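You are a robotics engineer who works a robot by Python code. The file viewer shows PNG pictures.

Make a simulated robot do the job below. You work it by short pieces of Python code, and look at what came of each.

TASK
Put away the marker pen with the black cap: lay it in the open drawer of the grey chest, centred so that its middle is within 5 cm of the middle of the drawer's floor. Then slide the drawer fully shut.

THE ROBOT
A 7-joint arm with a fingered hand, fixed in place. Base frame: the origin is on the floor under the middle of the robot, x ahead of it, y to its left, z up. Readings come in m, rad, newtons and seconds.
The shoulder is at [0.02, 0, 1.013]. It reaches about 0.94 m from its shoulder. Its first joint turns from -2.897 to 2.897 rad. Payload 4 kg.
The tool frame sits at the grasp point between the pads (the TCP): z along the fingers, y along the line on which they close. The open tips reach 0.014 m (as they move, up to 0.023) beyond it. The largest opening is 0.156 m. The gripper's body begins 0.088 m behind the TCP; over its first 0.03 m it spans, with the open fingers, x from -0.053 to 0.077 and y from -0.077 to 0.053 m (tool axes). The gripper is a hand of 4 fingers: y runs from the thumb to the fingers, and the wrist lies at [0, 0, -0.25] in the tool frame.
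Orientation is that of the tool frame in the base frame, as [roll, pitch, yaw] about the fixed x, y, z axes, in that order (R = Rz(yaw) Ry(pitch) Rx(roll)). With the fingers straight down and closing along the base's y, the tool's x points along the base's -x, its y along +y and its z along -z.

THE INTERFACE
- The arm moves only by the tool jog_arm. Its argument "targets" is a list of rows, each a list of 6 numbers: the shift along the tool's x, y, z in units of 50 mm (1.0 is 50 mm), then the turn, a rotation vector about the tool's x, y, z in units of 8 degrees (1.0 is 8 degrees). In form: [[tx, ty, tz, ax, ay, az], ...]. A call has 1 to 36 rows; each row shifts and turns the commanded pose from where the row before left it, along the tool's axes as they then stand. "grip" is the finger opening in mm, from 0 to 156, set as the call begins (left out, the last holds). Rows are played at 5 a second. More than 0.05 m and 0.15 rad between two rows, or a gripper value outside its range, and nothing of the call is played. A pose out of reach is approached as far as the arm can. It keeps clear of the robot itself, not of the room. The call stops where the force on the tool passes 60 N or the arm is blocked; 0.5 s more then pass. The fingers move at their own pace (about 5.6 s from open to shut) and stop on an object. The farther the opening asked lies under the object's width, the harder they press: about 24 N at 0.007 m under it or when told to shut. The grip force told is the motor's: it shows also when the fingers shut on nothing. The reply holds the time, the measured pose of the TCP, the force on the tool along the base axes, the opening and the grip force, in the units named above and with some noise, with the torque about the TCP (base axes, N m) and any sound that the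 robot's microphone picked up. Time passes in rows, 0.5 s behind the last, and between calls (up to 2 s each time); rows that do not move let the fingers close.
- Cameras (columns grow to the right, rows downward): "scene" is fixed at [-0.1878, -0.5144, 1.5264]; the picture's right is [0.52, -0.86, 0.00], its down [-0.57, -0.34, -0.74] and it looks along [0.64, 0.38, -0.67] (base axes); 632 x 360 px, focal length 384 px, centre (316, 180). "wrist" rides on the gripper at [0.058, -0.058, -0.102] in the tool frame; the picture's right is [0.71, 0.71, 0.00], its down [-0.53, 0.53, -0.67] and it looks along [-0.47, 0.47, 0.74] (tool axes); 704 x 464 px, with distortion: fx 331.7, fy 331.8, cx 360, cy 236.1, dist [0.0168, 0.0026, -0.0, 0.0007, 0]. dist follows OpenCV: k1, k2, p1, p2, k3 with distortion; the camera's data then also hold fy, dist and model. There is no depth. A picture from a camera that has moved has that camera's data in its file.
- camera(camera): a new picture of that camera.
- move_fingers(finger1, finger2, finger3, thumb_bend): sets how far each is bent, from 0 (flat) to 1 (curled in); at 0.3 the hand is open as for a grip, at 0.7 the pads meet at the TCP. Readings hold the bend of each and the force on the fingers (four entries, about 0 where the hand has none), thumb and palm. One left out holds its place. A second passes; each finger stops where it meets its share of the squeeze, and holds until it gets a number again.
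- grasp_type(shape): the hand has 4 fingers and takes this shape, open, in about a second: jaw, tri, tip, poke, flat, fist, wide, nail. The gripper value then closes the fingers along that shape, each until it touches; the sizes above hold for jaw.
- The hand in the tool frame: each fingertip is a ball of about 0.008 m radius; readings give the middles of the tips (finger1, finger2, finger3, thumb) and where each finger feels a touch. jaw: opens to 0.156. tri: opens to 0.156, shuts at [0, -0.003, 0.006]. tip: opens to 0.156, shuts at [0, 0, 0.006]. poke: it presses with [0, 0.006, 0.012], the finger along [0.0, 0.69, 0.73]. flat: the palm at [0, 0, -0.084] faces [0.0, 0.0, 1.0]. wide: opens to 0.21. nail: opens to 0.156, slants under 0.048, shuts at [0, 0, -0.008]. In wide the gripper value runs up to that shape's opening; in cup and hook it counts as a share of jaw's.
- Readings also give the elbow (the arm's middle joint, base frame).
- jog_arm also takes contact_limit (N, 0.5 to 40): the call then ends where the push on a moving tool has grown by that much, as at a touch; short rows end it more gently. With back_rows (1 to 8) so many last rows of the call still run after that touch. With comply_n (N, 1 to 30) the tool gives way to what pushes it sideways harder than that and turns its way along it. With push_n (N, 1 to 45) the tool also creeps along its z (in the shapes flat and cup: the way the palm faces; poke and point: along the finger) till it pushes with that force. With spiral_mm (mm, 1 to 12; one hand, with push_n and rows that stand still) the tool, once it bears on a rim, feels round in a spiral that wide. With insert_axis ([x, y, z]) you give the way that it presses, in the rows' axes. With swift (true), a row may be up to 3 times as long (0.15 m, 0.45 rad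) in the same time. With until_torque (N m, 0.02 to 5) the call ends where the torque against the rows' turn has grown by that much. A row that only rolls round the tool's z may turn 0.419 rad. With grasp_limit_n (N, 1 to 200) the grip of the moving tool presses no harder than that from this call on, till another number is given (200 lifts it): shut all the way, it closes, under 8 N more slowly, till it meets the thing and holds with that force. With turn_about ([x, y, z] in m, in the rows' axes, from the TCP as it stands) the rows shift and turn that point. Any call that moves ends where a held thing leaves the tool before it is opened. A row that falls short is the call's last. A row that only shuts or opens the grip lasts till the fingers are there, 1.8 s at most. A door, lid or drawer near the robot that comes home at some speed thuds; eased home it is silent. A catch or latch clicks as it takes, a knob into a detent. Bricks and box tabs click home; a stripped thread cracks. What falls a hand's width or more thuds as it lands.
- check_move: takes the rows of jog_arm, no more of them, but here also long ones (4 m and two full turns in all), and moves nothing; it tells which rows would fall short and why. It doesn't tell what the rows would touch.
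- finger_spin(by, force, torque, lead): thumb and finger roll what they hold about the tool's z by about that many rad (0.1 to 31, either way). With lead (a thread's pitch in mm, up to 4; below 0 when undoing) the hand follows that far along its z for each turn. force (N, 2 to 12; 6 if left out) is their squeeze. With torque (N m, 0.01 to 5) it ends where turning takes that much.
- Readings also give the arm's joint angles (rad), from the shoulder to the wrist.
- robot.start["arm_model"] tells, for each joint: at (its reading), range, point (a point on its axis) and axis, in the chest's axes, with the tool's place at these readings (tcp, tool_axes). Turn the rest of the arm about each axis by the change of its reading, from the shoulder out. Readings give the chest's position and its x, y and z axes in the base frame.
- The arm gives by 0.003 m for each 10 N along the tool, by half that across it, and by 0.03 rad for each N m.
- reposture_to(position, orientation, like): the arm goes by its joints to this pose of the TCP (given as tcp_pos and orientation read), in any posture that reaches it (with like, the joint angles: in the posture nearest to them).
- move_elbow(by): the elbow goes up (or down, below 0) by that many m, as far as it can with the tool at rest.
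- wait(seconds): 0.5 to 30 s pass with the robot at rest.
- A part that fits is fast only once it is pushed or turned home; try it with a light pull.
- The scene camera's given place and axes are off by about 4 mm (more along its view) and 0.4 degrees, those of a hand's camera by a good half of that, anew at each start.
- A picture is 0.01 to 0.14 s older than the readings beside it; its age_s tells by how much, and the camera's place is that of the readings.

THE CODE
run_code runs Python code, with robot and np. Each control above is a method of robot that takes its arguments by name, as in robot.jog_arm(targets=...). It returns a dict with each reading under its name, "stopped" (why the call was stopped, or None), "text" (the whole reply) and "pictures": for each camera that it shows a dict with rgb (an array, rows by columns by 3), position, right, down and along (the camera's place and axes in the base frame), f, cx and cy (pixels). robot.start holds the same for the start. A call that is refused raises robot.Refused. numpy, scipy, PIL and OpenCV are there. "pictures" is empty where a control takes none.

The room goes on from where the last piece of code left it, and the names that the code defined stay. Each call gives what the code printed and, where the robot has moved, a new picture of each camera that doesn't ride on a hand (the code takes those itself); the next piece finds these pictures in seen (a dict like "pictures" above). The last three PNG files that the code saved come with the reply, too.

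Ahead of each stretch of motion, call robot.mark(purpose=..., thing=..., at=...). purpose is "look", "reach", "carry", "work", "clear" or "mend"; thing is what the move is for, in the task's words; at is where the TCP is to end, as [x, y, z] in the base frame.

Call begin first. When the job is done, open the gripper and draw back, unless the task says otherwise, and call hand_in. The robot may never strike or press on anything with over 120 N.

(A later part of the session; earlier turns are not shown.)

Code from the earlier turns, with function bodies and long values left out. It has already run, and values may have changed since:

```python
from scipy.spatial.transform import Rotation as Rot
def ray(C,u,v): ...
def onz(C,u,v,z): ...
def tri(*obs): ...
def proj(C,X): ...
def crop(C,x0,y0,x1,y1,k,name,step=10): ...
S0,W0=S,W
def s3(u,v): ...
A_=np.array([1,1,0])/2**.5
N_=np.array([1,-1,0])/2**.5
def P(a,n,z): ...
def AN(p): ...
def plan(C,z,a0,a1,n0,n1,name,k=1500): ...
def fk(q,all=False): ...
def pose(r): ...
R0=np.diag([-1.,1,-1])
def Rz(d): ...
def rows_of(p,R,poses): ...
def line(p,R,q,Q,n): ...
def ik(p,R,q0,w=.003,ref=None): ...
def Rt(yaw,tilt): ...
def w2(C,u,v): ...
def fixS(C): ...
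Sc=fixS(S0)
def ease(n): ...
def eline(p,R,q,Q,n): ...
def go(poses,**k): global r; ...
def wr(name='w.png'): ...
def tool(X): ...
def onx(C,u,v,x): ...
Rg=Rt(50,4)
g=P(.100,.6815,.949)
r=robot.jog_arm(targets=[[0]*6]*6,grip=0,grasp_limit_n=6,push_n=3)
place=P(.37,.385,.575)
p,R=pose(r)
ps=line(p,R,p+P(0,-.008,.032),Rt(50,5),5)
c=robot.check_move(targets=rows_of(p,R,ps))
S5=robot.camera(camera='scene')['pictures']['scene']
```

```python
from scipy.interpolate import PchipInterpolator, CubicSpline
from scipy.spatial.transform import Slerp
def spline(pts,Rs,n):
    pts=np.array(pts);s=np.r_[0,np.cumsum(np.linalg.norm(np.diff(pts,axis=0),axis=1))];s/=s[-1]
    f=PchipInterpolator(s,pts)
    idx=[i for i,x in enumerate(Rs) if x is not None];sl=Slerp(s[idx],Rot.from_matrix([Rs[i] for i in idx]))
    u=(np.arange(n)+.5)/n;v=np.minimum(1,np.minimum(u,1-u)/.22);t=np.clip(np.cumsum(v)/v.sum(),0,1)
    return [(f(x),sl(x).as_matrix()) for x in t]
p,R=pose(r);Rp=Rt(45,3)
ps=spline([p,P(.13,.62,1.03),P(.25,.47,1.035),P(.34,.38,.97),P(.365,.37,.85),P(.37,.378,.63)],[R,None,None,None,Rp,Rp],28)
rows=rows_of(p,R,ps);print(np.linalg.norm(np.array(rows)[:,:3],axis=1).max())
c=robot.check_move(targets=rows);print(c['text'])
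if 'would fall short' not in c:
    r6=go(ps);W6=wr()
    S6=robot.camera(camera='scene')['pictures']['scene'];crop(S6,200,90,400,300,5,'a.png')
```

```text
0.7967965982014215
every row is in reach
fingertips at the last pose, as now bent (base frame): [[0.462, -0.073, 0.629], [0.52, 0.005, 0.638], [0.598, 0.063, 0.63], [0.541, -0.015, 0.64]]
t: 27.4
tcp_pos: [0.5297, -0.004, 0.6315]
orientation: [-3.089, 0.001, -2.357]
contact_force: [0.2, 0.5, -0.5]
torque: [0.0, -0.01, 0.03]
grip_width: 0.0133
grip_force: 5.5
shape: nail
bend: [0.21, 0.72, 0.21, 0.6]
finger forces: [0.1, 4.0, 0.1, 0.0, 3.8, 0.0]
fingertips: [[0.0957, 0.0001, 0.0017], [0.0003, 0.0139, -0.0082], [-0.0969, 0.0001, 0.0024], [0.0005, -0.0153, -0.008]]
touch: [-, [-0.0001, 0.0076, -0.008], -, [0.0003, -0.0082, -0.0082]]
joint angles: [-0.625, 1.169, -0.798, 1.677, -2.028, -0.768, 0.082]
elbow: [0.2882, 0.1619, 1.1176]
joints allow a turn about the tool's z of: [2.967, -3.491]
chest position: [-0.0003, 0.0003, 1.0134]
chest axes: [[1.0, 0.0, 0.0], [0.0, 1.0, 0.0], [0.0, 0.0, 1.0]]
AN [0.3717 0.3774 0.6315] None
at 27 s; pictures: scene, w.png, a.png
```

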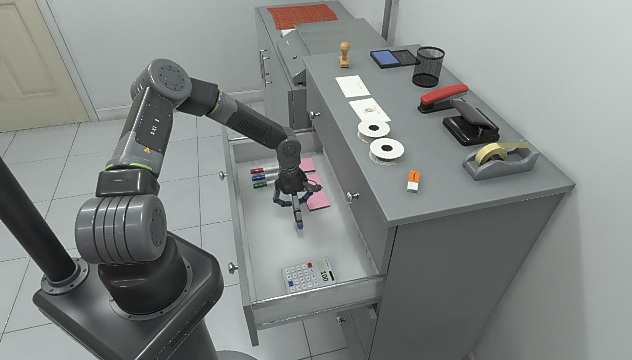

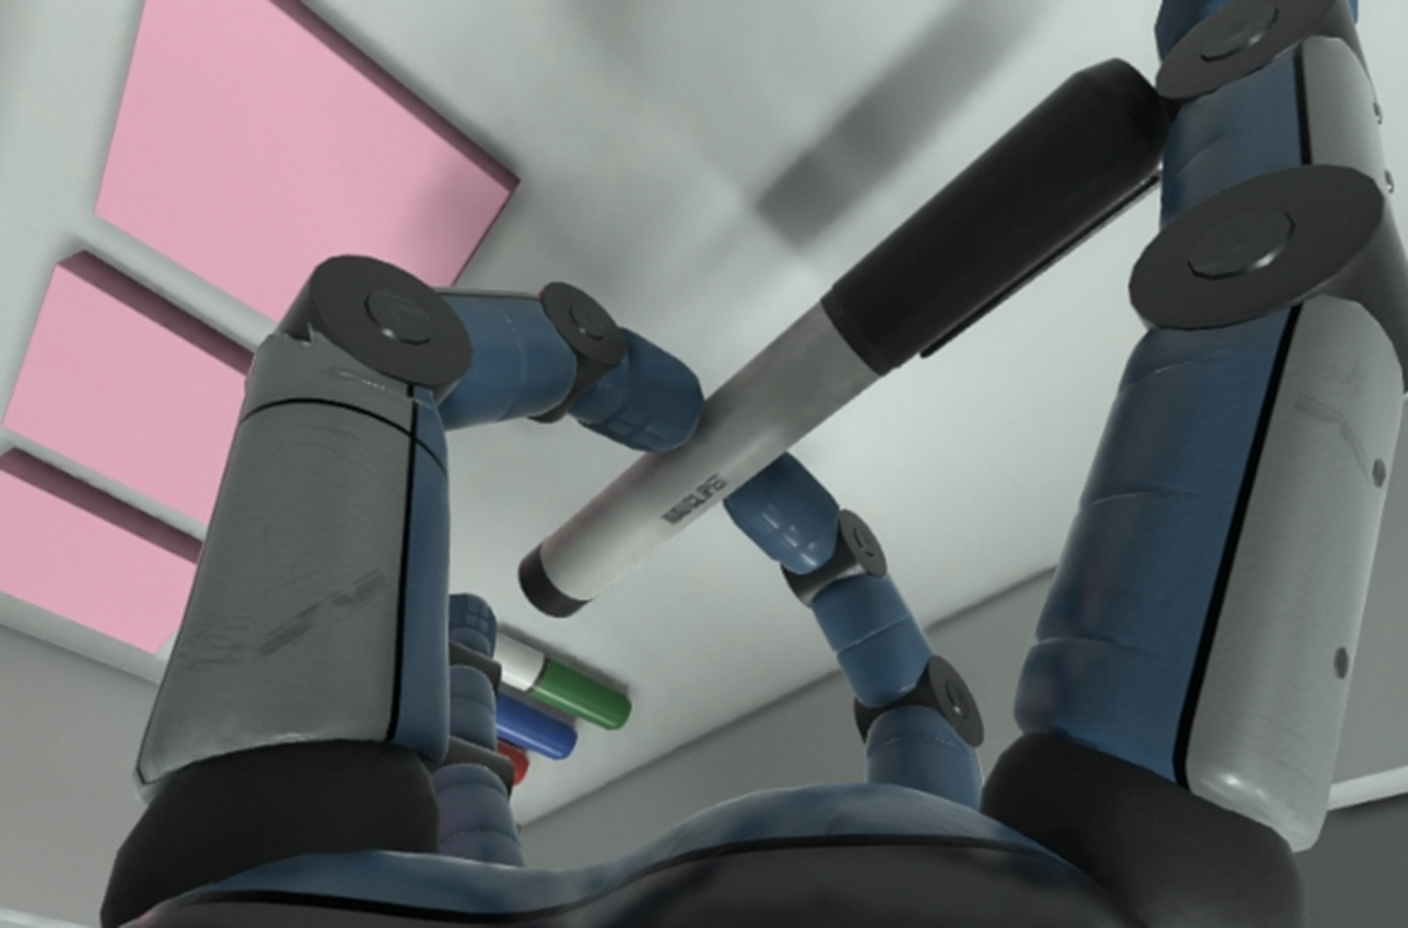

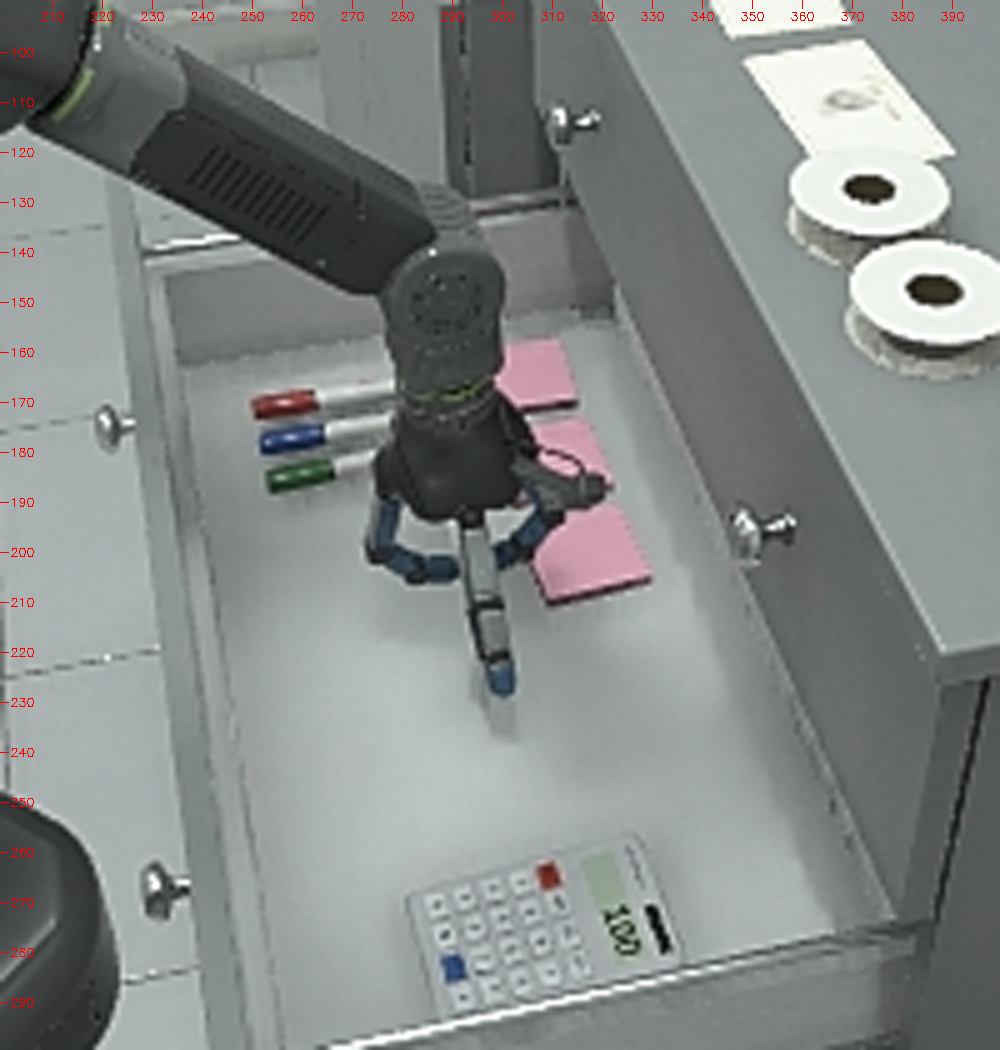

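```python
for n,obs in [('green capedge',[(W0,200,52),w2(W6,538,672)]),('green end',[(W0,227,51),w2(W6,626,713)]),('blue end',[(W0,233,76),w2(W6,572,745)]),('pad corner',[(Sc,309,210.8),w2(W6,520,181)]),('pad1 far',[(Sc,322.6,190.3),w2(W6,95,211)]),('pad2',[(Sc,321.8,186),w2(W6,56,264)]),('pad3',[(Sc,292.4,159.6),w2(W6,157,654)])]:
    X,e=tri(*obs);print(n,AN(X),e)
for z in (.56,.565,.57):
    print(z,'front',[AN(onz(*w2(W6,*u),z)) for u in [(525,824),(1052,570)]],'far',[AN(onz(*w2(W6,*u),z)) for u in [(2,622),(160,684)]],'scene',[AN(onz(Sc,*u,z)) for u in [(235.3,162.5),(322,151),(378,273)]])
for z in (.725,.73,.735):print([AN(onz(Sc,*u,z)) for u in [(220.5,122.3),(242.4,305.8)]])
print('knob',AN(tri((Sc,221.3,175),(W0,281,70.5))[0]),AN(tri((Sc,226.3,174),(W0,266,70.5))[0]))
z=tri((Sc,221.3,175),(W0,281,70.5))[0][2];print(AN(onz(Sc,230.8,267.6,z)))
def onn(C,u,v,n):
    p,d=ray(C,u,v);return p+d*(n-p@N_)/(d@N_)
def ona(C,u,v,a):
    p,d=ray(C,u,v);return p+d*(a-p@A_)/(d@A_)
print('upper knobs',[AN(ona(Sc,*u,a)) for u,a in [((349,196),.165),((357,194.7),.165),((311.5,114.7),.565),((318,113.8),.565),((339,320),.165),((344,319),.165),((378.5,273.5),-.018)]])
imgs=[robot.camera(camera='scene')['pictures']['scene']['rgb'].astype(float) for i in range(8)]
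Sm=dict(S6);m=np.mean(imgs,0);Sm['rgb']=np.clip((m-70)*2,0,255).astype(np.uint8)
crop(Sm,295,115,395,215,10,'a.png');crop(Sm,320,220,410,330,10,'b.png')
```

```text
green capedge [0.5571 0.3135 0.5692] [0.0027, 0.0027]
green end [0.555  0.2649 0.5683] [0.0027, 0.0027]
blue end [0.5969 0.2647 0.5693] [0.0026, 0.0026]
pad corner [0.388 0.435 0.565] [0.0003, 0.0003]
pad1 far [0.4667 0.5038 0.5726] [0.0007, 0.0007]
pad2 [0.4913 0.5077 0.5709] [0.0005, 0.0005]
pad3 [0.671  0.4343 0.5677] [0.0008, 0.0008]
0.56 front [array([0.7098, 0.2154, 0.56  ]), array([0.3632, 0.2139, 0.56  ])] far [array([0.7108, 0.4883, 0.56  ]), array([0.7128, 0.4246, 0.56  ])] scene [array([0.7177, 0.2141, 0.56  ]), array([0.7064, 0.5657, 0.56  ]), array([0.098 , 0.5752, 0.56  ])]
0.565 front [array([0.6985, 0.2216, 0.565 ]), array([0.3617, 0.2202, 0.565 ])] far [array([0.6994, 0.4867, 0.565 ]), array([0.7013, 0.4248, 0.565 ])] scene [array([0.7114, 0.2142, 0.565 ]), array([0.7002, 0.564 , 0.565 ]), array([0.0949, 0.5734, 0.565 ])]
0.57 front [array([0.6871, 0.2278, 0.57  ]), array([0.3603, 0.2264, 0.57  ])] far [array([0.688 , 0.4851, 0.57  ]), array([0.6899, 0.425 , 0.57  ])] scene [array([0.7052, 0.2142, 0.57  ]), array([0.694 , 0.5623, 0.57  ]), array([0.0919, 0.5716, 0.57  ])]
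[array([0.7615, 0.1856, 0.725 ]), array([-0.0115,  0.184 ,  0.725 ])]
[array([0.7536, 0.1859, 0.73  ]), array([-0.0145,  0.1843,  0.73  ])]
[array([0.7458, 0.1862, 0.735 ]), array([-0.0176,  0.1846,  0.735 ])]
knob [0.5716 0.1608 0.6303] [0.5688 0.1817 0.6355]
[0.1702 0.1597 0.6303]
upper knobs [array([0.165 , 0.4891, 0.8355]), array([0.165 , 0.5107, 0.8351]), array([0.565 , 0.4879, 0.8328]), array([0.565 , 0.5102, 0.8329]), array([0.165 , 0.4917, 0.1966]), array([0.165 , 0.511 , 0.1952]), array([-0.018 ,  0.5096,  0.746 ])]
at 27 s; pictures: a.png, b.png
```

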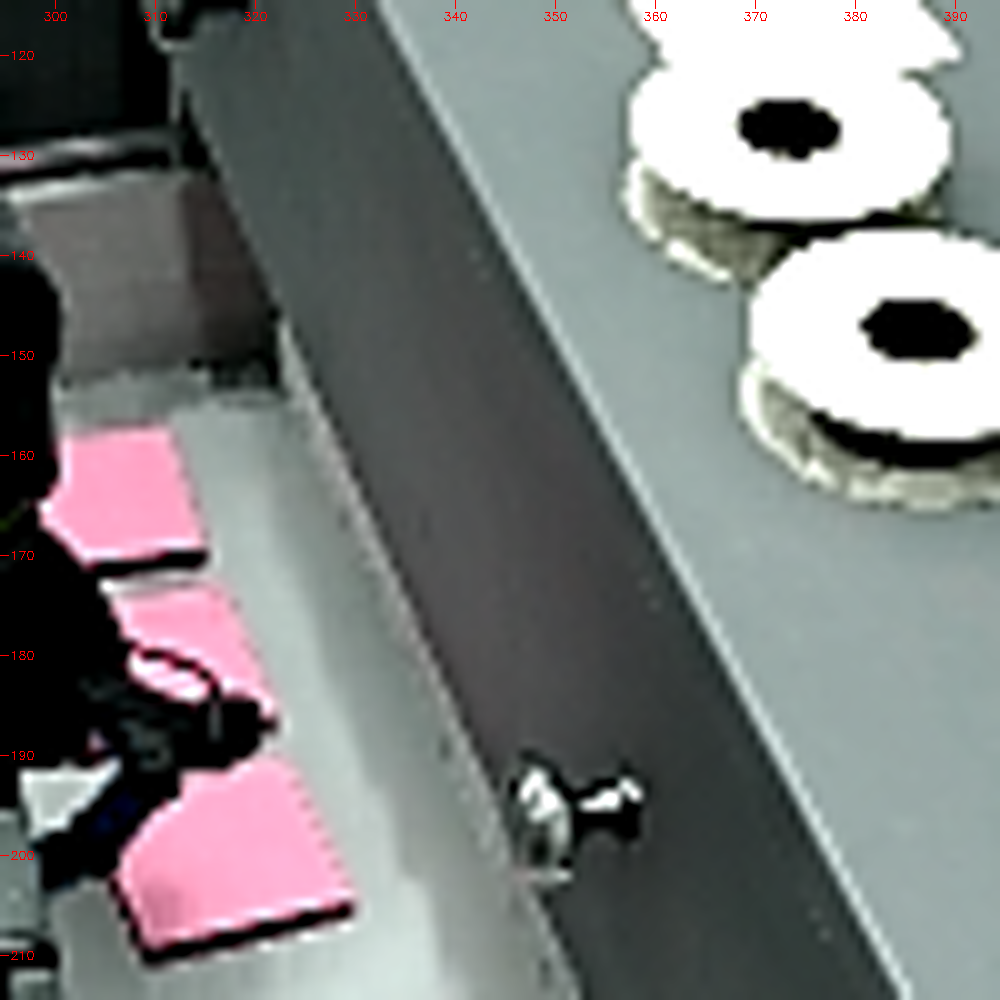

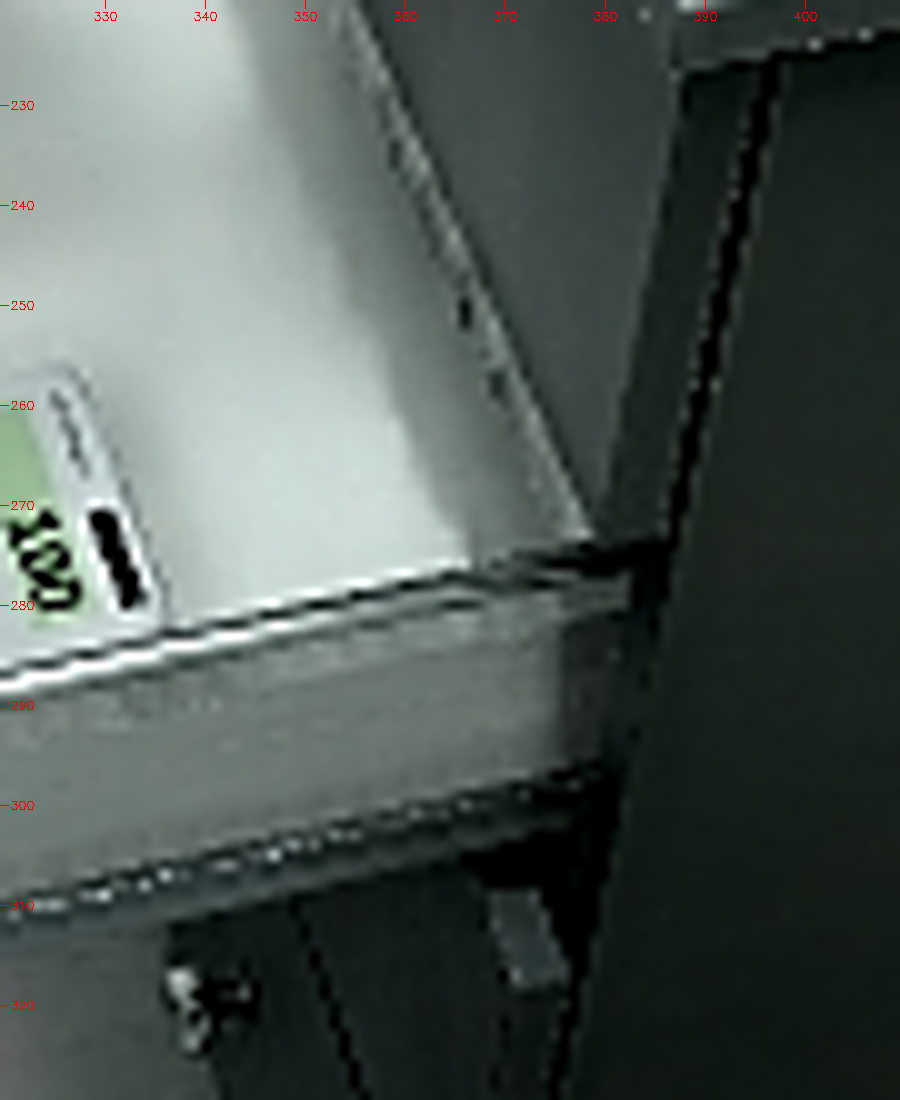

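```python
place=P(.372,.383,.564)
robot.mark(purpose='carry',thing='marker pen with the black cap',at=place.tolist())
Rp=Rt(45,1)
go(eline(*pose(r),place+[0,0,.016],Rp,6))
r=robot.move_fingers(finger1=.03,finger3=.03);print(r['text'])
W7=wr()
```

```text
t: 29.3
tcp_pos: [0.5344, -0.0083, 0.5792]
orientation: [-3.123, 0.007, -2.356]
contact_force: [0.6, 0.0, 0.2]
torque: [0.02, 0.01, -0.05]
grip_width: 0.0132
grip_force: 4.9
shape: nail
bend: [0.22, 0.72, 0.21, 0.61]
finger forces: [0.0, 4.0, 0.0, 0.1, 4.0, 0.0]
fingertips: [[0.0959, -0.0001, 0.0011], [0.0003, 0.0139, -0.0082], [-0.0974, -0.0004, 0.0008], [-0.0003, -0.0138, -0.0073]]
touch: [-, [-0.0006, 0.008, -0.0088], -, [-0.0001, -0.0087, -0.0088]]
joint angles: [-0.539, 1.281, -0.728, 1.571, -1.983, -0.754, 0.059]
elbow: [0.3044, 0.1422, 1.079]
joints allow a turn about the tool's z of: [2.967, -3.491]
chest position: [-0.0003, 0.0003, 1.0134]
chest axes: [[1.0, 0.0, 0.0], [0.0, 1.0, 0.0], [0.0, 0.0, 1.0]]
AN [0.372  0.3837 0.5792] None
t: 30.2
tcp_pos: [0.5342, -0.0083, 0.5791]
orientation: [-3.124, -0.001, -2.358]
contact_force: [0.6, -0.8, -0.1]
mean force: [-0.3, -0.03, -0.12]
torque: [0.0, 0.01, 0.0]
grip_width: 0.0913
grip_force: 3.5
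shape: fingers
bend: [0.14, 0.72, 0.15, 0.61]
finger forces: [0.0, 3.9, 0.0, 0.0, 3.9, 0.1]
fingertips: [[0.1047, 0.0002, -0.0053], [0.0003, 0.0139, -0.0082], [-0.1039, 0.0005, -0.0043], [-0.0003, -0.0138, -0.0073]]
touch: [-, [0.0, 0.0079, -0.0079], -, [0.0002, -0.0086, -0.0084]]
joint angles: [-0.543, 1.286, -0.735, 1.564, -1.991, -0.763, 0.072]
elbow: [0.3061, 0.1441, 1.0801]
chest position: [-0.0003, 0.0003, 1.0134]
chest axes: [[1.0, 0.0, 0.0], [0.0, 1.0, 0.0], [0.0, 0.0, 1.0]]
at 30 s; pictures: scene, w.png
```

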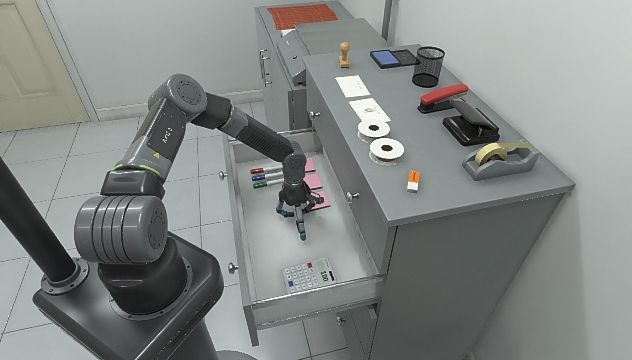

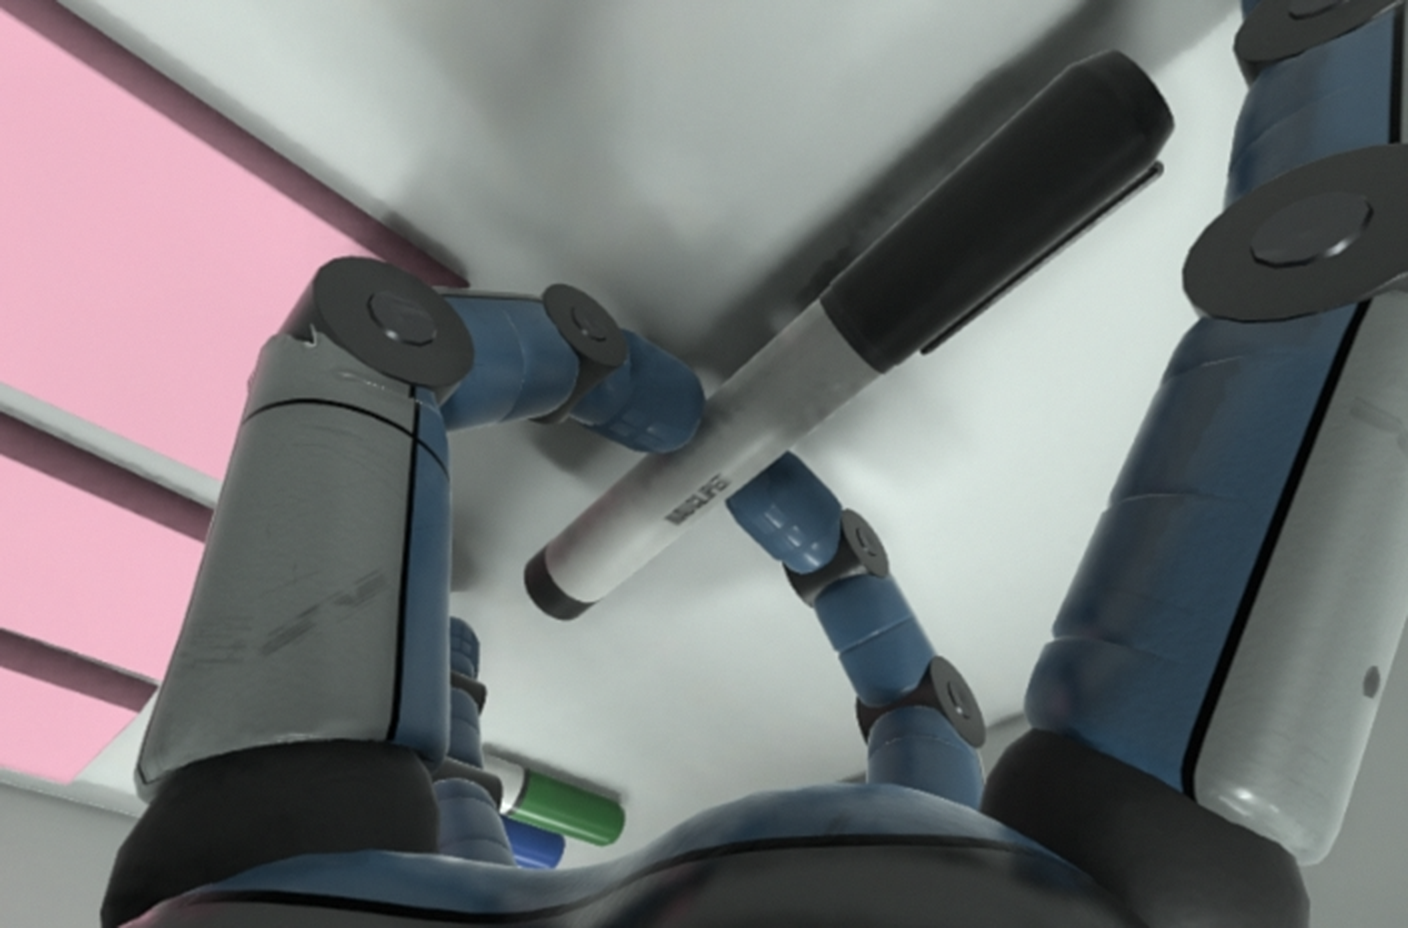

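```python
go(line(*pose(r),place-[0,0,.008],Rp,11),contact_limit=2.5);W8=wr()
```

```text
t: 32.7
tcp_pos: [0.5358, -0.0082, 0.5643]
orientation: [-3.124, 0.001, -2.358]
contact_force: [-0.7, -0.5, 0.0]
torque: [0.02, 0.0, 0.01]
grip_width: 0.0996
grip_force: 4.7
shape: fingers
bend: [0.06, 0.72, 0.07, 0.61]
finger forces: [0.0, 4.5, 0.0, 0.0, 4.5, 0.0]
fingertips: [[0.1139, 0.0001, -0.0108], [0.0003, 0.0139, -0.0082], [-0.1124, 0.0014, -0.0099], [-0.0003, -0.0138, -0.0073]]
touch: [-, [0.0008, 0.0083, -0.0079], -, [0.0001, -0.0081, -0.0077]]
joint angles: [-0.531, 1.319, -0.717, 1.536, -1.979, -0.747, 0.072]
elbow: [0.3119, 0.1417, 1.0664]
joints allow a turn about the tool's z of: [2.967, -3.491]
chest position: [-0.0003, 0.0003, 1.0134]
chest axes: [[1.0, 0.0, 0.0], [0.0, 1.0, 0.0], [0.0, 0.0, 1.0]]
stopped in row 10: the force on the tool changed by as much as was asked; the commanded pose now lies on the row's line, as far along as the tool got
AN [0.3731 0.3847 0.5643] stopped in row 10: the force on the tool changed by as much as was asked; the commanded pose now lies on the row's line, as far along as the tool got
at 33 s; pictures: scene, w.png
```

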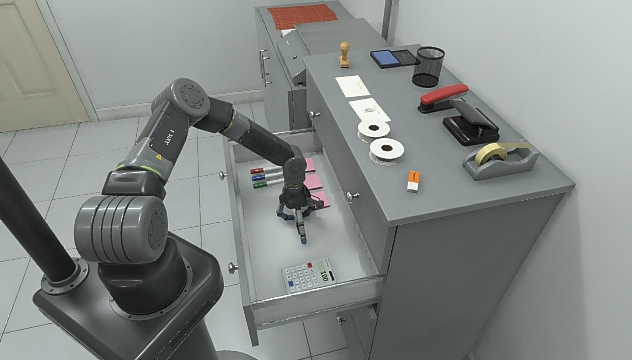

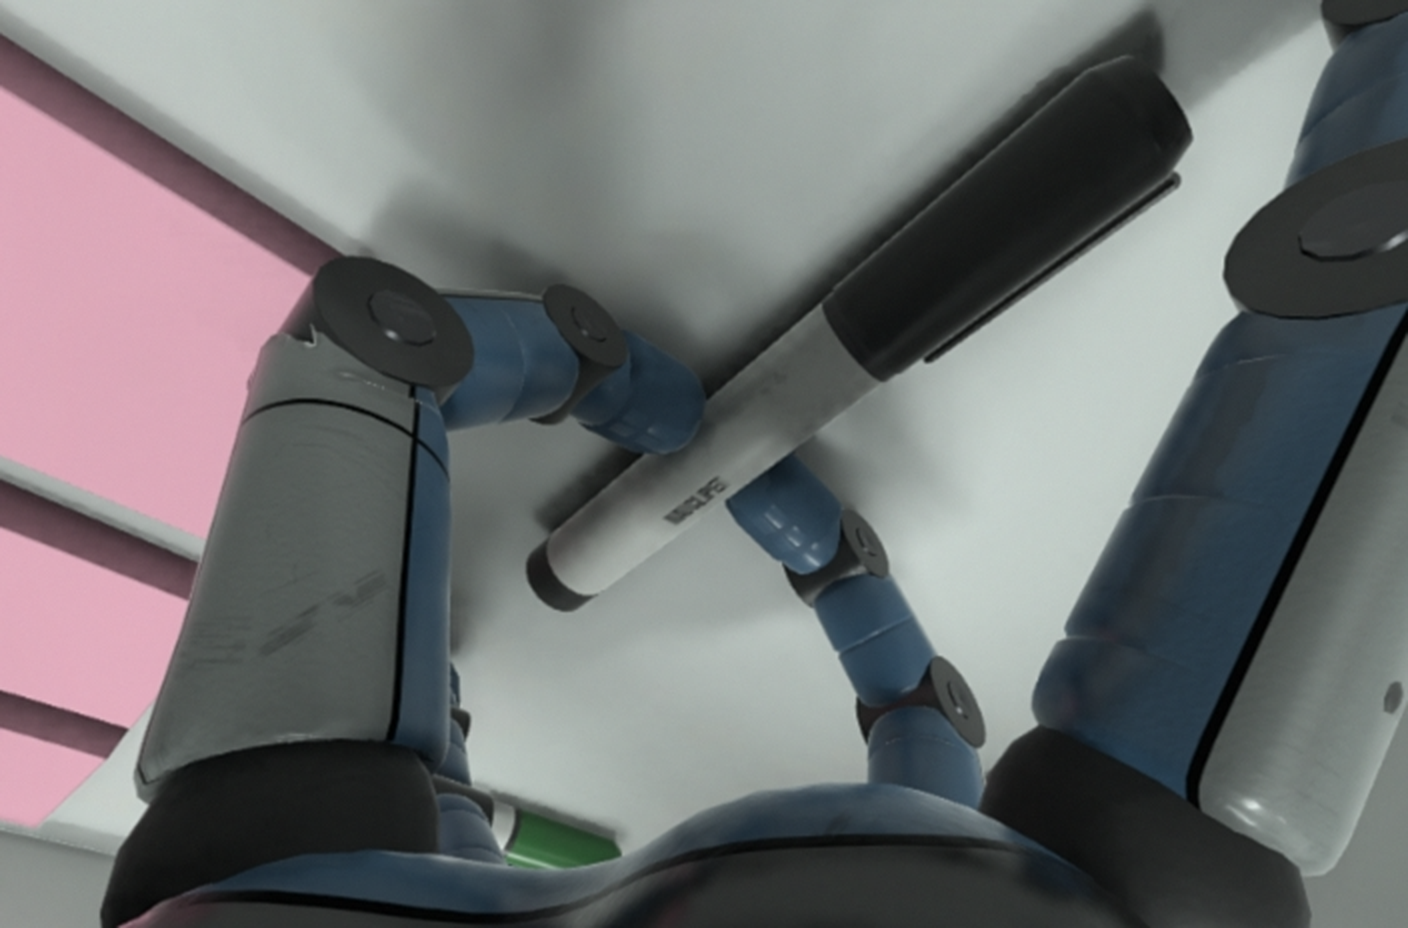

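```python
robot.mark(purpose='clear',thing='marker pen with the black cap',at=P(.372,.375,.66).tolist())
r=robot.jog_arm(targets=[[0]*6],grip=28);print(r['text']);W9=wr()
```

```text
t: 34.0
tcp_pos: [0.5359, -0.0082, 0.5645]
orientation: [-3.124, 0.001, -2.358]
contact_force: [0.5, 0.1, -0.1]
mean force: [-0.18, 0.08, -0.12]
torque: [0.01, 0.02, -0.01]
grip_width: 0.0268
grip_force: 0.1
shape: nail
bend: [0.01, 0.69, 0.02, 0.57]
finger forces: [0.1, 0.1, 0.0, 0.0, 0.0, 0.1]
fingertips: [[0.115, 0.0005, -0.0116], [0.0004, 0.0209, -0.0077], [-0.1138, 0.0005, -0.0114], [-0.0004, -0.0219, -0.0075]]
joint angles: [-0.531, 1.319, -0.717, 1.536, -1.979, -0.749, 0.072]
elbow: [0.3119, 0.1417, 1.0664]
joints allow a turn about the tool's z of: [2.967, -3.491]
chest position: [-0.0003, 0.0003, 1.0134]
chest axes: [[1.0, 0.0, 0.0], [0.0, 1.0, 0.0], [0.0, 0.0, 1.0]]
at 34 s; pictures: scene, w.png
```

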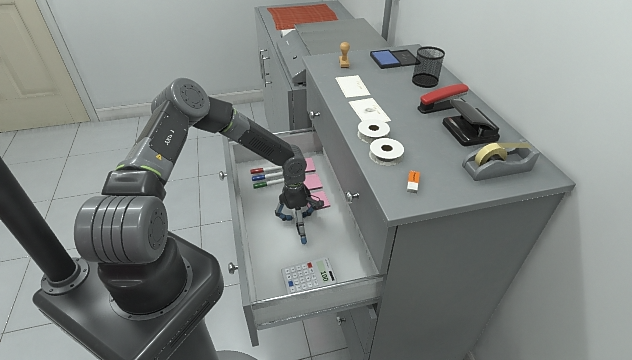

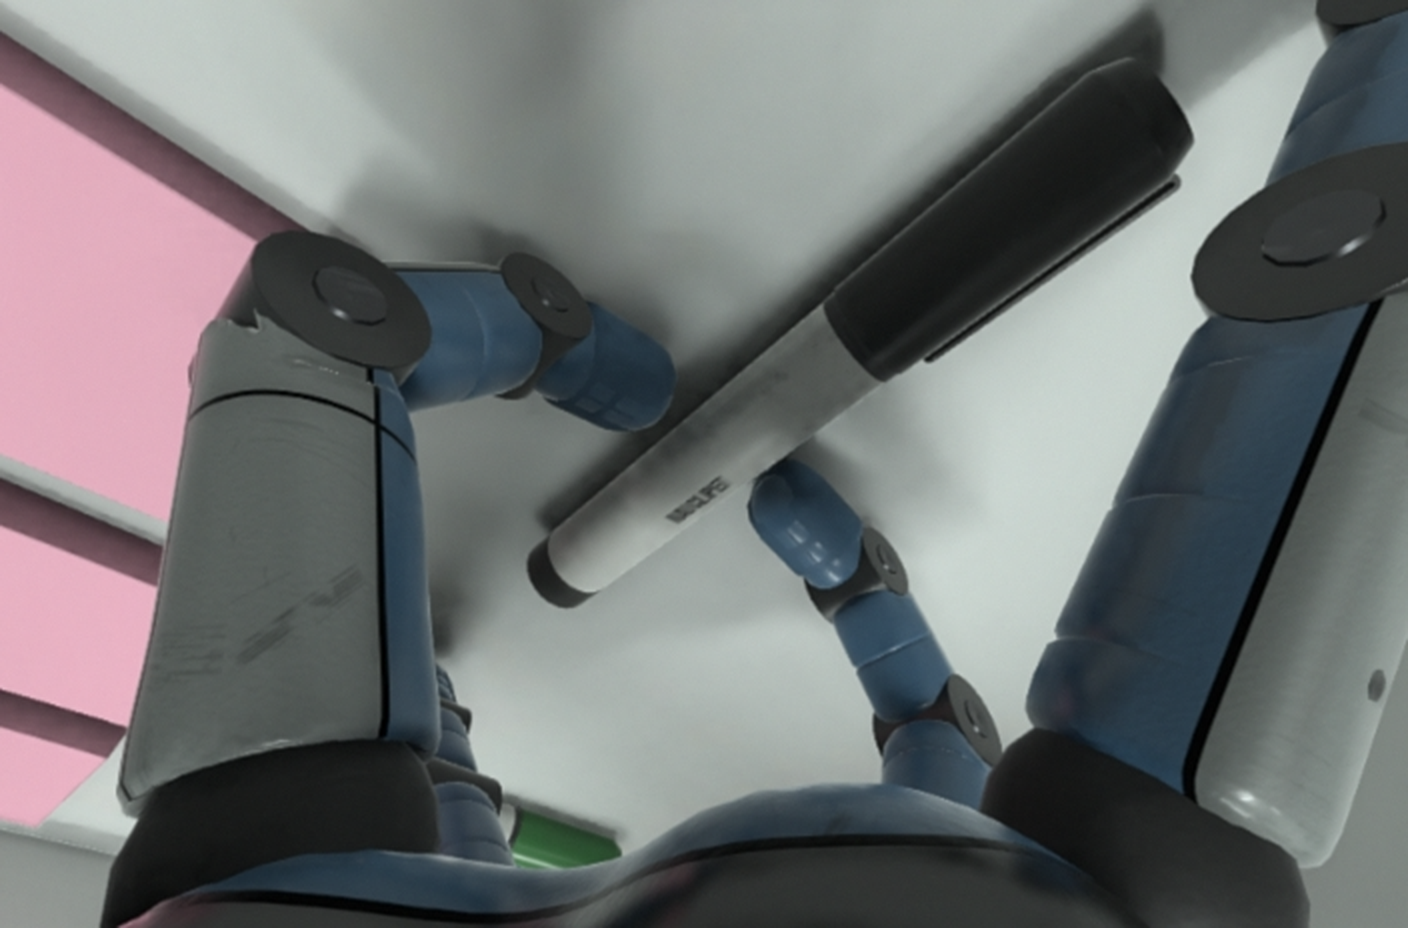

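```python
p,R=pose(r);Rk=Rt(45,60);pre=P(.385,.135,.665)
ps=spline([p,p+[0,0,.05],P(.375,.35,.73),P(.38,.27,.80),P(.385,.18,.805),P(.385,.125,.75),pre],[R,R,None,None,None,Rt(45,54),Rk],26)
rows=np.array(rows_of(p,R,ps));print(np.linalg.norm(rows[:,:3],axis=1).max(),np.linalg.norm(rows[:,3:],axis=1).max())
c=robot.check_move(targets=rows_of(p,R,ps+line(pre,Rk,P(.385,.52,.665),Rk,9)));print(c['text'])
q=np.array(r['joint angles'])
for pp,RR in ps[::2]:
    q,e=ik(pp,RR,q);print(AN(pp),'knuckle',AN(pp+RR@[0,.05,-.006]),'thumb',AN(pp+RR@[0,-.05,-.006]),'cam',AN(pp+RR@[.077,-.077,-.088])[1:],q.round(2))
```

```text
0.6184278921090959 0.43841924599214627
would fall short: row 16, 17, 18, 19, 20 (row 16: the arm would meet the robot's body; short by 0.028 m and 0.052 rad; another posture of the arm reaches the last pose)
fingertips at the last pose, as now bent (base frame): [[0.55, -0.17, 0.67], [0.626, -0.083, 0.651], [0.712, -0.008, 0.671], [0.641, -0.098, 0.688]]
[0.3731 0.3847 0.5668] knuckle [0.3732 0.3346 0.5719] thumb [0.373  0.4346 0.5737] cam [0.46   0.6561] [-0.53  1.32 -0.72  1.54 -1.98 -0.75  0.07]
[0.3731 0.3847 0.5853] knuckle [0.3732 0.3346 0.5904] thumb [0.373  0.4346 0.5921] cam [0.46   0.6745] [-0.55  1.28 -0.74  1.57 -2.   -0.77  0.08]
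[0.3731 0.3846 0.6216] knuckle [0.3732 0.3344 0.6258] thumb [0.3731 0.4343 0.6293] cam [0.4584 0.7121] [-0.59  1.2  -0.79  1.63 -2.03 -0.79  0.09]
[0.3737 0.3743 0.6735] knuckle [0.3738 0.324  0.6717] thumb [0.3736 0.4228 0.6871] cam [0.4367 0.7722] [-0.75  1.08 -0.88  1.79 -2.05 -0.71  0.12]
[0.3748 0.3542 0.7221] knuckle [0.3748 0.3044 0.7142] thumb [0.3747 0.4006 0.7415] cam [0.4041 0.8277] [-0.96  0.99 -1.    1.93 -2.1  -0.63  0.19]
[0.3766 0.3243 0.7654] knuckle [0.3766 0.2759 0.7515] thumb [0.3765 0.368  0.7904] cam [0.361  0.8764] [-1.22  0.96 -1.16  2.06 -2.15 -0.59  0.32]
[0.3794 0.2802 0.7976] knuckle [0.3794 0.2338 0.7779] thumb [0.3793 0.3205 0.8277] cam [0.303  0.9122] [-1.51  1.02 -1.31  2.16 -2.2  -0.59  0.49]
[0.3826 0.2295 0.8034] knuckle [0.3826 0.1859 0.7781] thumb [0.3825 0.2658 0.8382] cam [0.2381 0.9199] [-1.77  1.16 -1.37  2.22 -2.23 -0.62  0.7 ]
[0.385  0.1778 0.8049] knuckle [0.3851 0.1376 0.7745] thumb [0.385  0.2097 0.8439] cam [0.1722 0.9217] [-1.99  1.33 -1.39  2.23 -2.28 -0.71  0.94]
[0.3851 0.1326 0.7708] knuckle [0.3851 0.0964 0.7358] thumb [0.3851 0.1594 0.8134] cam [0.1127 0.8861] [-2.14  1.52 -1.31  2.18 -2.3  -0.79  1.19]
[0.385  0.1254 0.7248] knuckle [0.385  0.0924 0.6868] thumb [0.385  0.1484 0.7697] cam [0.0955 0.8379] [-2.17  1.67 -1.21  2.09 -2.29 -0.8   1.35]
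[0.385  0.1294 0.6878] knuckle [0.385  0.0982 0.6483] thumb [0.385  0.1503 0.7336] cam [0.0945 0.7994] [-2.17  1.77 -1.14  2.02 -2.27 -0.8   1.44]
[0.385  0.1342 0.6676] knuckle [0.385  0.1039 0.6274] thumb [0.385  0.1542 0.7139] cam [0.0968 0.7784] [-2.16  1.82 -1.11  1.98 -2.27 -0.8   1.48]
at 34 s; pictures: scene
```

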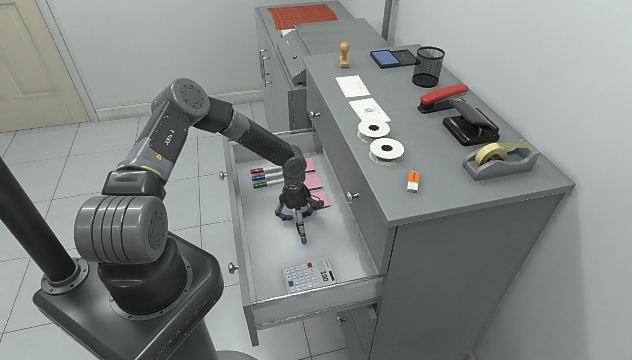

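```python
def mk(a,tilt,t1,t2,z=.67):
    Rk=Rt(45,tilt);pre=P(a,.14,z)
    return pre,Rk,spline([p,p+[0,0,.05],P(.373+(a-.373)*.3,.35,.73),P(.373+(a-.373)*.7,.27,.79),P(a,.185,.79),P(a,.135,.74),pre],[R,R,None,None,Rt(45,t1),Rt(45,t2),Rk],26)
for o in [(.385,55,25,40),(.42,55,25,40),(.45,55,28,42),(.42,60,28,44),(.45,60,30,45)]:
    pre,Rk,ps=mk(*o)
    c=robot.check_move(targets=rows_of(p,R,ps+line(pre,Rk,pre+.38*N_,Rk,9)));print(o,c['text'].split('\n')[0],np.linalg.norm(np.array(rows_of(p,R,ps))[:,3:],axis=1).max())
```

```text
(0.385, 55, 25, 40) would fall short: row 19, 20, 21, 22, 23, 24, 25 (row 19: the arm would meet the robot's body; short by 0.019 m and 0.052 rad; another posture of the arm reaches the last pose) 0.6490594113046498
(0.42, 55, 25, 40) would fall short: row 19, 20, 21, 22, 23, 24, 25 (row 19: the arm would meet the robot's body; short by 0.008 m and 0.035 rad; another posture of the arm reaches the last pose) 0.6536034012304978
(0.45, 55, 28, 42) would fall short: row 20, 21, 22, 23, 24, 25 (row 20: the arm would meet the robot's body; short by 0.028 m and 0.087 rad; another posture of the arm reaches the last pose) 0.6175495048354652
(0.42, 60, 28, 44) would fall short: row 19, 20, 21, 22, 23, 24, 25 (row 19: the arm would meet the robot's body; short by 0.018 m and 0.052 rad; another posture of the arm reaches the last pose) 0.6971769613125305
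(0.45, 60, 30, 45) would fall short: row 19, 20, 21, 22, 23, 24, 25 (row 19: the arm would meet the robot's body; short by 0.009 m and 0.035 rad; another posture of the arm reaches the last pose) 0.6616601837522839
at 34 s; pictures: scene
```

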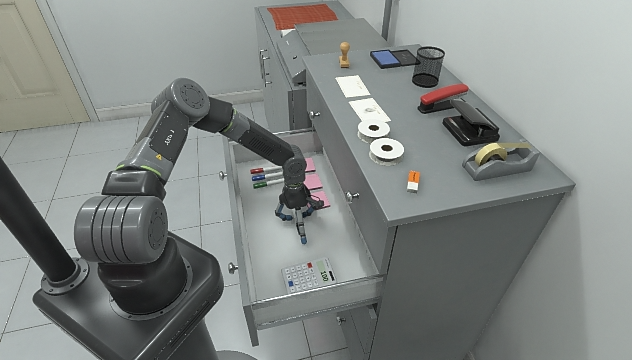

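```python
def mk(a,tilt,t1,t2,side=0,z=.675,n=.145):
    Q=lambda t,s:Rot.from_rotvec(N_*np.radians(s)).as_matrix()@Rt(45,t)
    Rk=Q(tilt,side);pre=P(a,n,z)
    return pre,Rk,spline([p,p+[0,0,.05],P(.373+(a-.373)*.3,.35,.72),P(.373+(a-.373)*.7,.27,.78),P(a,.19,.785),P(a,n,.74),pre],[R,R,None,None,Q(t1,side),Q(t2,side),Rk],26)
for o in [(.42,45,22,33,0),(.46,45,22,33,0),(.48,45,25,35,0),(.48,50,25,38,0),(.48,55,28,42,0),(.42,50,25,38,-15),(.42,55,28,42,-20),(.44,55,28,42,-20),(.44,50,25,38,-15),(.40,50,25,38,-25)]:
    pre,Rk,ps=mk(*o)
    c=robot.check_move(targets=rows_of(p,R,ps+line(pre,Rk,pre+.375*N_,Rk,9)));print(o,AN(Rk[:,2]),c['text'].split('\n')[0][:150])
```

```text
(0.42, 45, 22, 33, 0) [ 0.      0.7071 -0.7071] would fall short: row 21, 22, 23, 24, 25 (row 21: the arm would meet the robot's body; short by 0.01 m and 0.035 rad; another posture of the arm reach
(0.46, 45, 22, 33, 0) [ 0.      0.7071 -0.7071] would fall short: row 23, 24, 25 (row 23: the arm would meet the robot's body; short by 0.005 m and 0.017 rad; another posture of the arm reaches the 
(0.48, 45, 25, 35, 0) [ 0.      0.7071 -0.7071] every row is in reach
(0.48, 50, 25, 38, 0) [-0.      0.766  -0.6428] would fall short: row 22, 23, 24, 25 (row 22: the arm would meet the robot's body; short by 0.009 m and 0.035 rad; another posture of the arm reaches 
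(0.48, 55, 28, 42, 0) [ 0.      0.8192 -0.5736] would fall short: row 21, 22, 23, 24, 25 (row 21: the arm would meet the robot's body; short by 0.02 m and 0.087 rad; another posture of the arm reach
(0.42, 50, 25, 38, -15) [-0.1664  0.766  -0.6209] would fall short: row 21, 22, 23, 24, 25 (row 21: the arm would meet the robot's body; short by 0.007 m and 0.035 rad; another posture of the arm reac
(0.42, 55, 28, 42, -20) [-0.1962  0.8192 -0.539 ] would fall short: row 21, 22, 23, 24, 25 (row 21: the arm would meet the robot's body; short by 0.019 m and 0.087 rad; another posture of the arm reac
(0.44, 55, 28, 42, -20) [-0.1962  0.8192 -0.539 ] would fall short: row 21, 22, 23, 24, 25 (row 21: the arm would meet the robot's body; short by 0.007 m and 0.035 rad; another posture of the arm reac
(0.44, 50, 25, 38, -15) [-0.1664  0.766  -0.6209] would fall short: row 22, 23, 24, 25 (row 22: the arm would meet the robot's body; short by 0.003 m and 0.017 rad; another posture of the arm reaches 
(0.4, 50, 25, 38, -25) [-0.2717  0.766  -0.5826] would fall short: row 22, 23, 24, 25 (row 22: the arm would meet the robot's body; short by 0.017 m and 0.052 rad; another posture of the arm reaches
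at 34 s; pictures: scene
```

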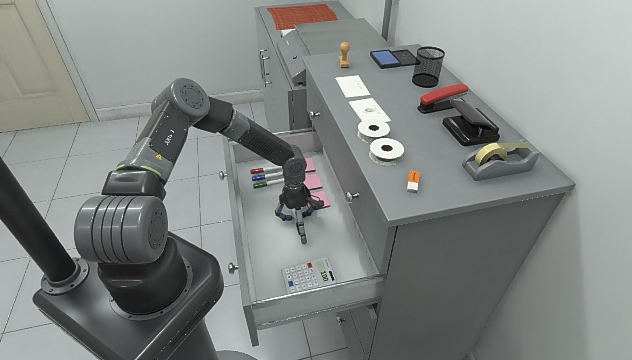

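```python
up=P(.373,.38,.655)
def Q(yaw,t): return Rot.from_rotvec(-A_*np.radians(t)).as_matrix()@Rz(yaw)@R0
print(np.abs(Q(45,30)-Rt(45,30)).max())
def mk(a,yaw,tilt,t1,t2,z=.66,n=.135,p=up,R=R):
    Rk=Q(yaw,tilt);pre=P(a,n,z)
    return pre,Rk,spline([p,P(.373+(a-.373)*.3,.345,.73),P(.373+(a-.373)*.7,.27,.78),P(a,.19,.785),P(a,n-.003,.735),pre],[R,None,None,Q(45+(yaw-45)*.7,t1),Q(45+(yaw-45)*.9,t2),Rk],22)
for o in [(.40,0,40,22,33),(.44,0,40,22,33),(.40,-45,40,22,33),(.44,-45,40,22,33),(.40,0,35,20,30),(.44,0,35,20,30),(.40,-45,35,20,30),(.47,0,35,20,30),(.47,0,40,22,33),(.44,-20,40,22,33)]:
    pre,Rk,ps=mk(*o)
    c=robot.check_move(targets=rows_of(p,R,line(p,R,up,R,3)+ps+line(pre,Rk,pre+.375*N_,Rk,9)));print(o,c['text'].split('\n')[0][:150])
```

```text
1.1102230246251565e-16
(0.4, 0, 40, 22, 33) would fall short: row 19, 20 (row 19: the arm would meet the robot's body; short by 0.017 m and 0.052 rad; another posture of the arm reaches the last
(0.44, 0, 40, 22, 33) every row is in reach
(0.4, -45, 40, 22, 33) would fall short: row 19, 24 (row 19: the arm would meet the robot's body; short by 0.024 m and 0.105 rad; another posture of the arm reaches the last
(0.44, -45, 40, 22, 33) would fall short: row 20, 24 (row 20: the arm would meet the robot's body; short by 0.019 m and 0.087 rad; another posture of the arm reaches the last
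(0.4, 0, 35, 20, 30) every row is in reach
(0.44, 0, 35, 20, 30) every row is in reach
(0.4, -45, 35, 20, 30) would fall short: row 19 (row 19: the arm would meet the robot's body; short by 0.006 m and 0.035 rad; another posture of the arm reaches the last pos
(0.47, 0, 35, 20, 30) every row is in reach
(0.47, 0, 40, 22, 33) every row is in reach
(0.44, -20, 40, 22, 33) would fall short: row 20 (row 20: the arm would meet the robot's body; short by 0.01 m and 0.035 rad; another posture of the arm reaches the last pose
at 34 s; pictures: scene
```

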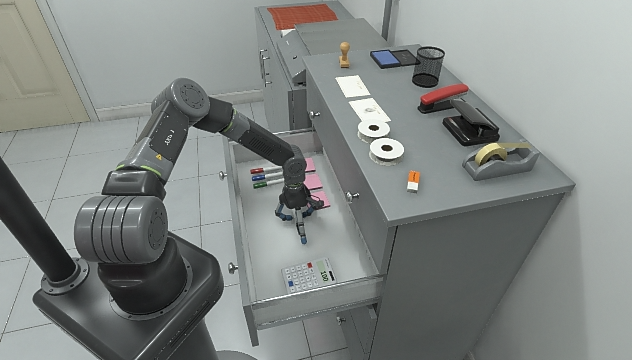

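```python
robot.mark(purpose='clear',thing='marker pen with the black cap',at=up.tolist())
go(eline(p,R,up,R,7));W10=wr()
pre,Rk,ps=mk(.45,0,40,22,33)
robot.mark(purpose='reach',thing='open drawer of the grey chest',at=pre.tolist())
r=robot.grasp_type(shape='fist');print(r['text']);W11=wr('w2.png')
S11=robot.camera(camera='scene')['pictures']['scene'];crop(S11,230,130,360,260,8,'a.png')
```

```text
t: 35.8
tcp_pos: [0.5304, -0.0056, 0.6544]
orientation: [-3.122, 0.0, -2.358]
contact_force: [0.1, 0.4, -0.7]
torque: [0.02, 0.0, 0.0]
grip_width: 0.0271
grip_force: 0.2
shape: nail
bend: [0.01, 0.69, 0.02, 0.57]
finger forces: [0.0, 0.1, 0.1, 0.0, 0.0, 0.0]
fingertips: [[0.1142, -0.0002, -0.0112], [0.0004, 0.0209, -0.0077], [-0.1138, 0.0005, -0.0114], [-0.0004, -0.0219, -0.0075]]
joint angles: [-0.621, 1.131, -0.827, 1.672, -2.072, -0.841, 0.101]
elbow: [0.2844, 0.1585, 1.1283]
joints allow a turn about the tool's z of: [2.967, -3.491]
chest position: [-0.0003, 0.0003, 1.0134]
chest axes: [[1.0, 0.0, 0.0], [0.0, 1.0, 0.0], [0.0, 0.0, 1.0]]
AN [0.3711 0.379  0.6544] None
t: 37.4
tcp_pos: [0.5305, -0.0054, 0.6545]
orientation: [-3.123, -0.001, -2.356]
contact_force: [0.0, -0.4, -0.7]
torque: [0.02, -0.01, 0.01]
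grip_width: 0.0001
grip_force: 0.1
shape: fist
bend: [0.89, 0.78, 0.85, 1.0]
finger forces: [0.0, 0.0, 0.0, 0.1, 0.0, 0.0]
fingertips: [[-0.0133, 0.0067, -0.0277], [-0.0009, -0.0026, -0.0068], [0.0136, -0.0065, -0.0188], [0.0005, 0.0141, -0.0414]]
joint angles: [-0.621, 1.131, -0.827, 1.67, -2.073, -0.843, 0.101]
elbow: [0.2844, 0.1585, 1.1283]
chest position: [-0.0003, 0.0003, 1.0134]
chest axes: [[1.0, 0.0, 0.0], [0.0, 1.0, 0.0], [0.0, 0.0, 1.0]]
at 37 s; pictures: scene, w.png, w2.png, a.png
```

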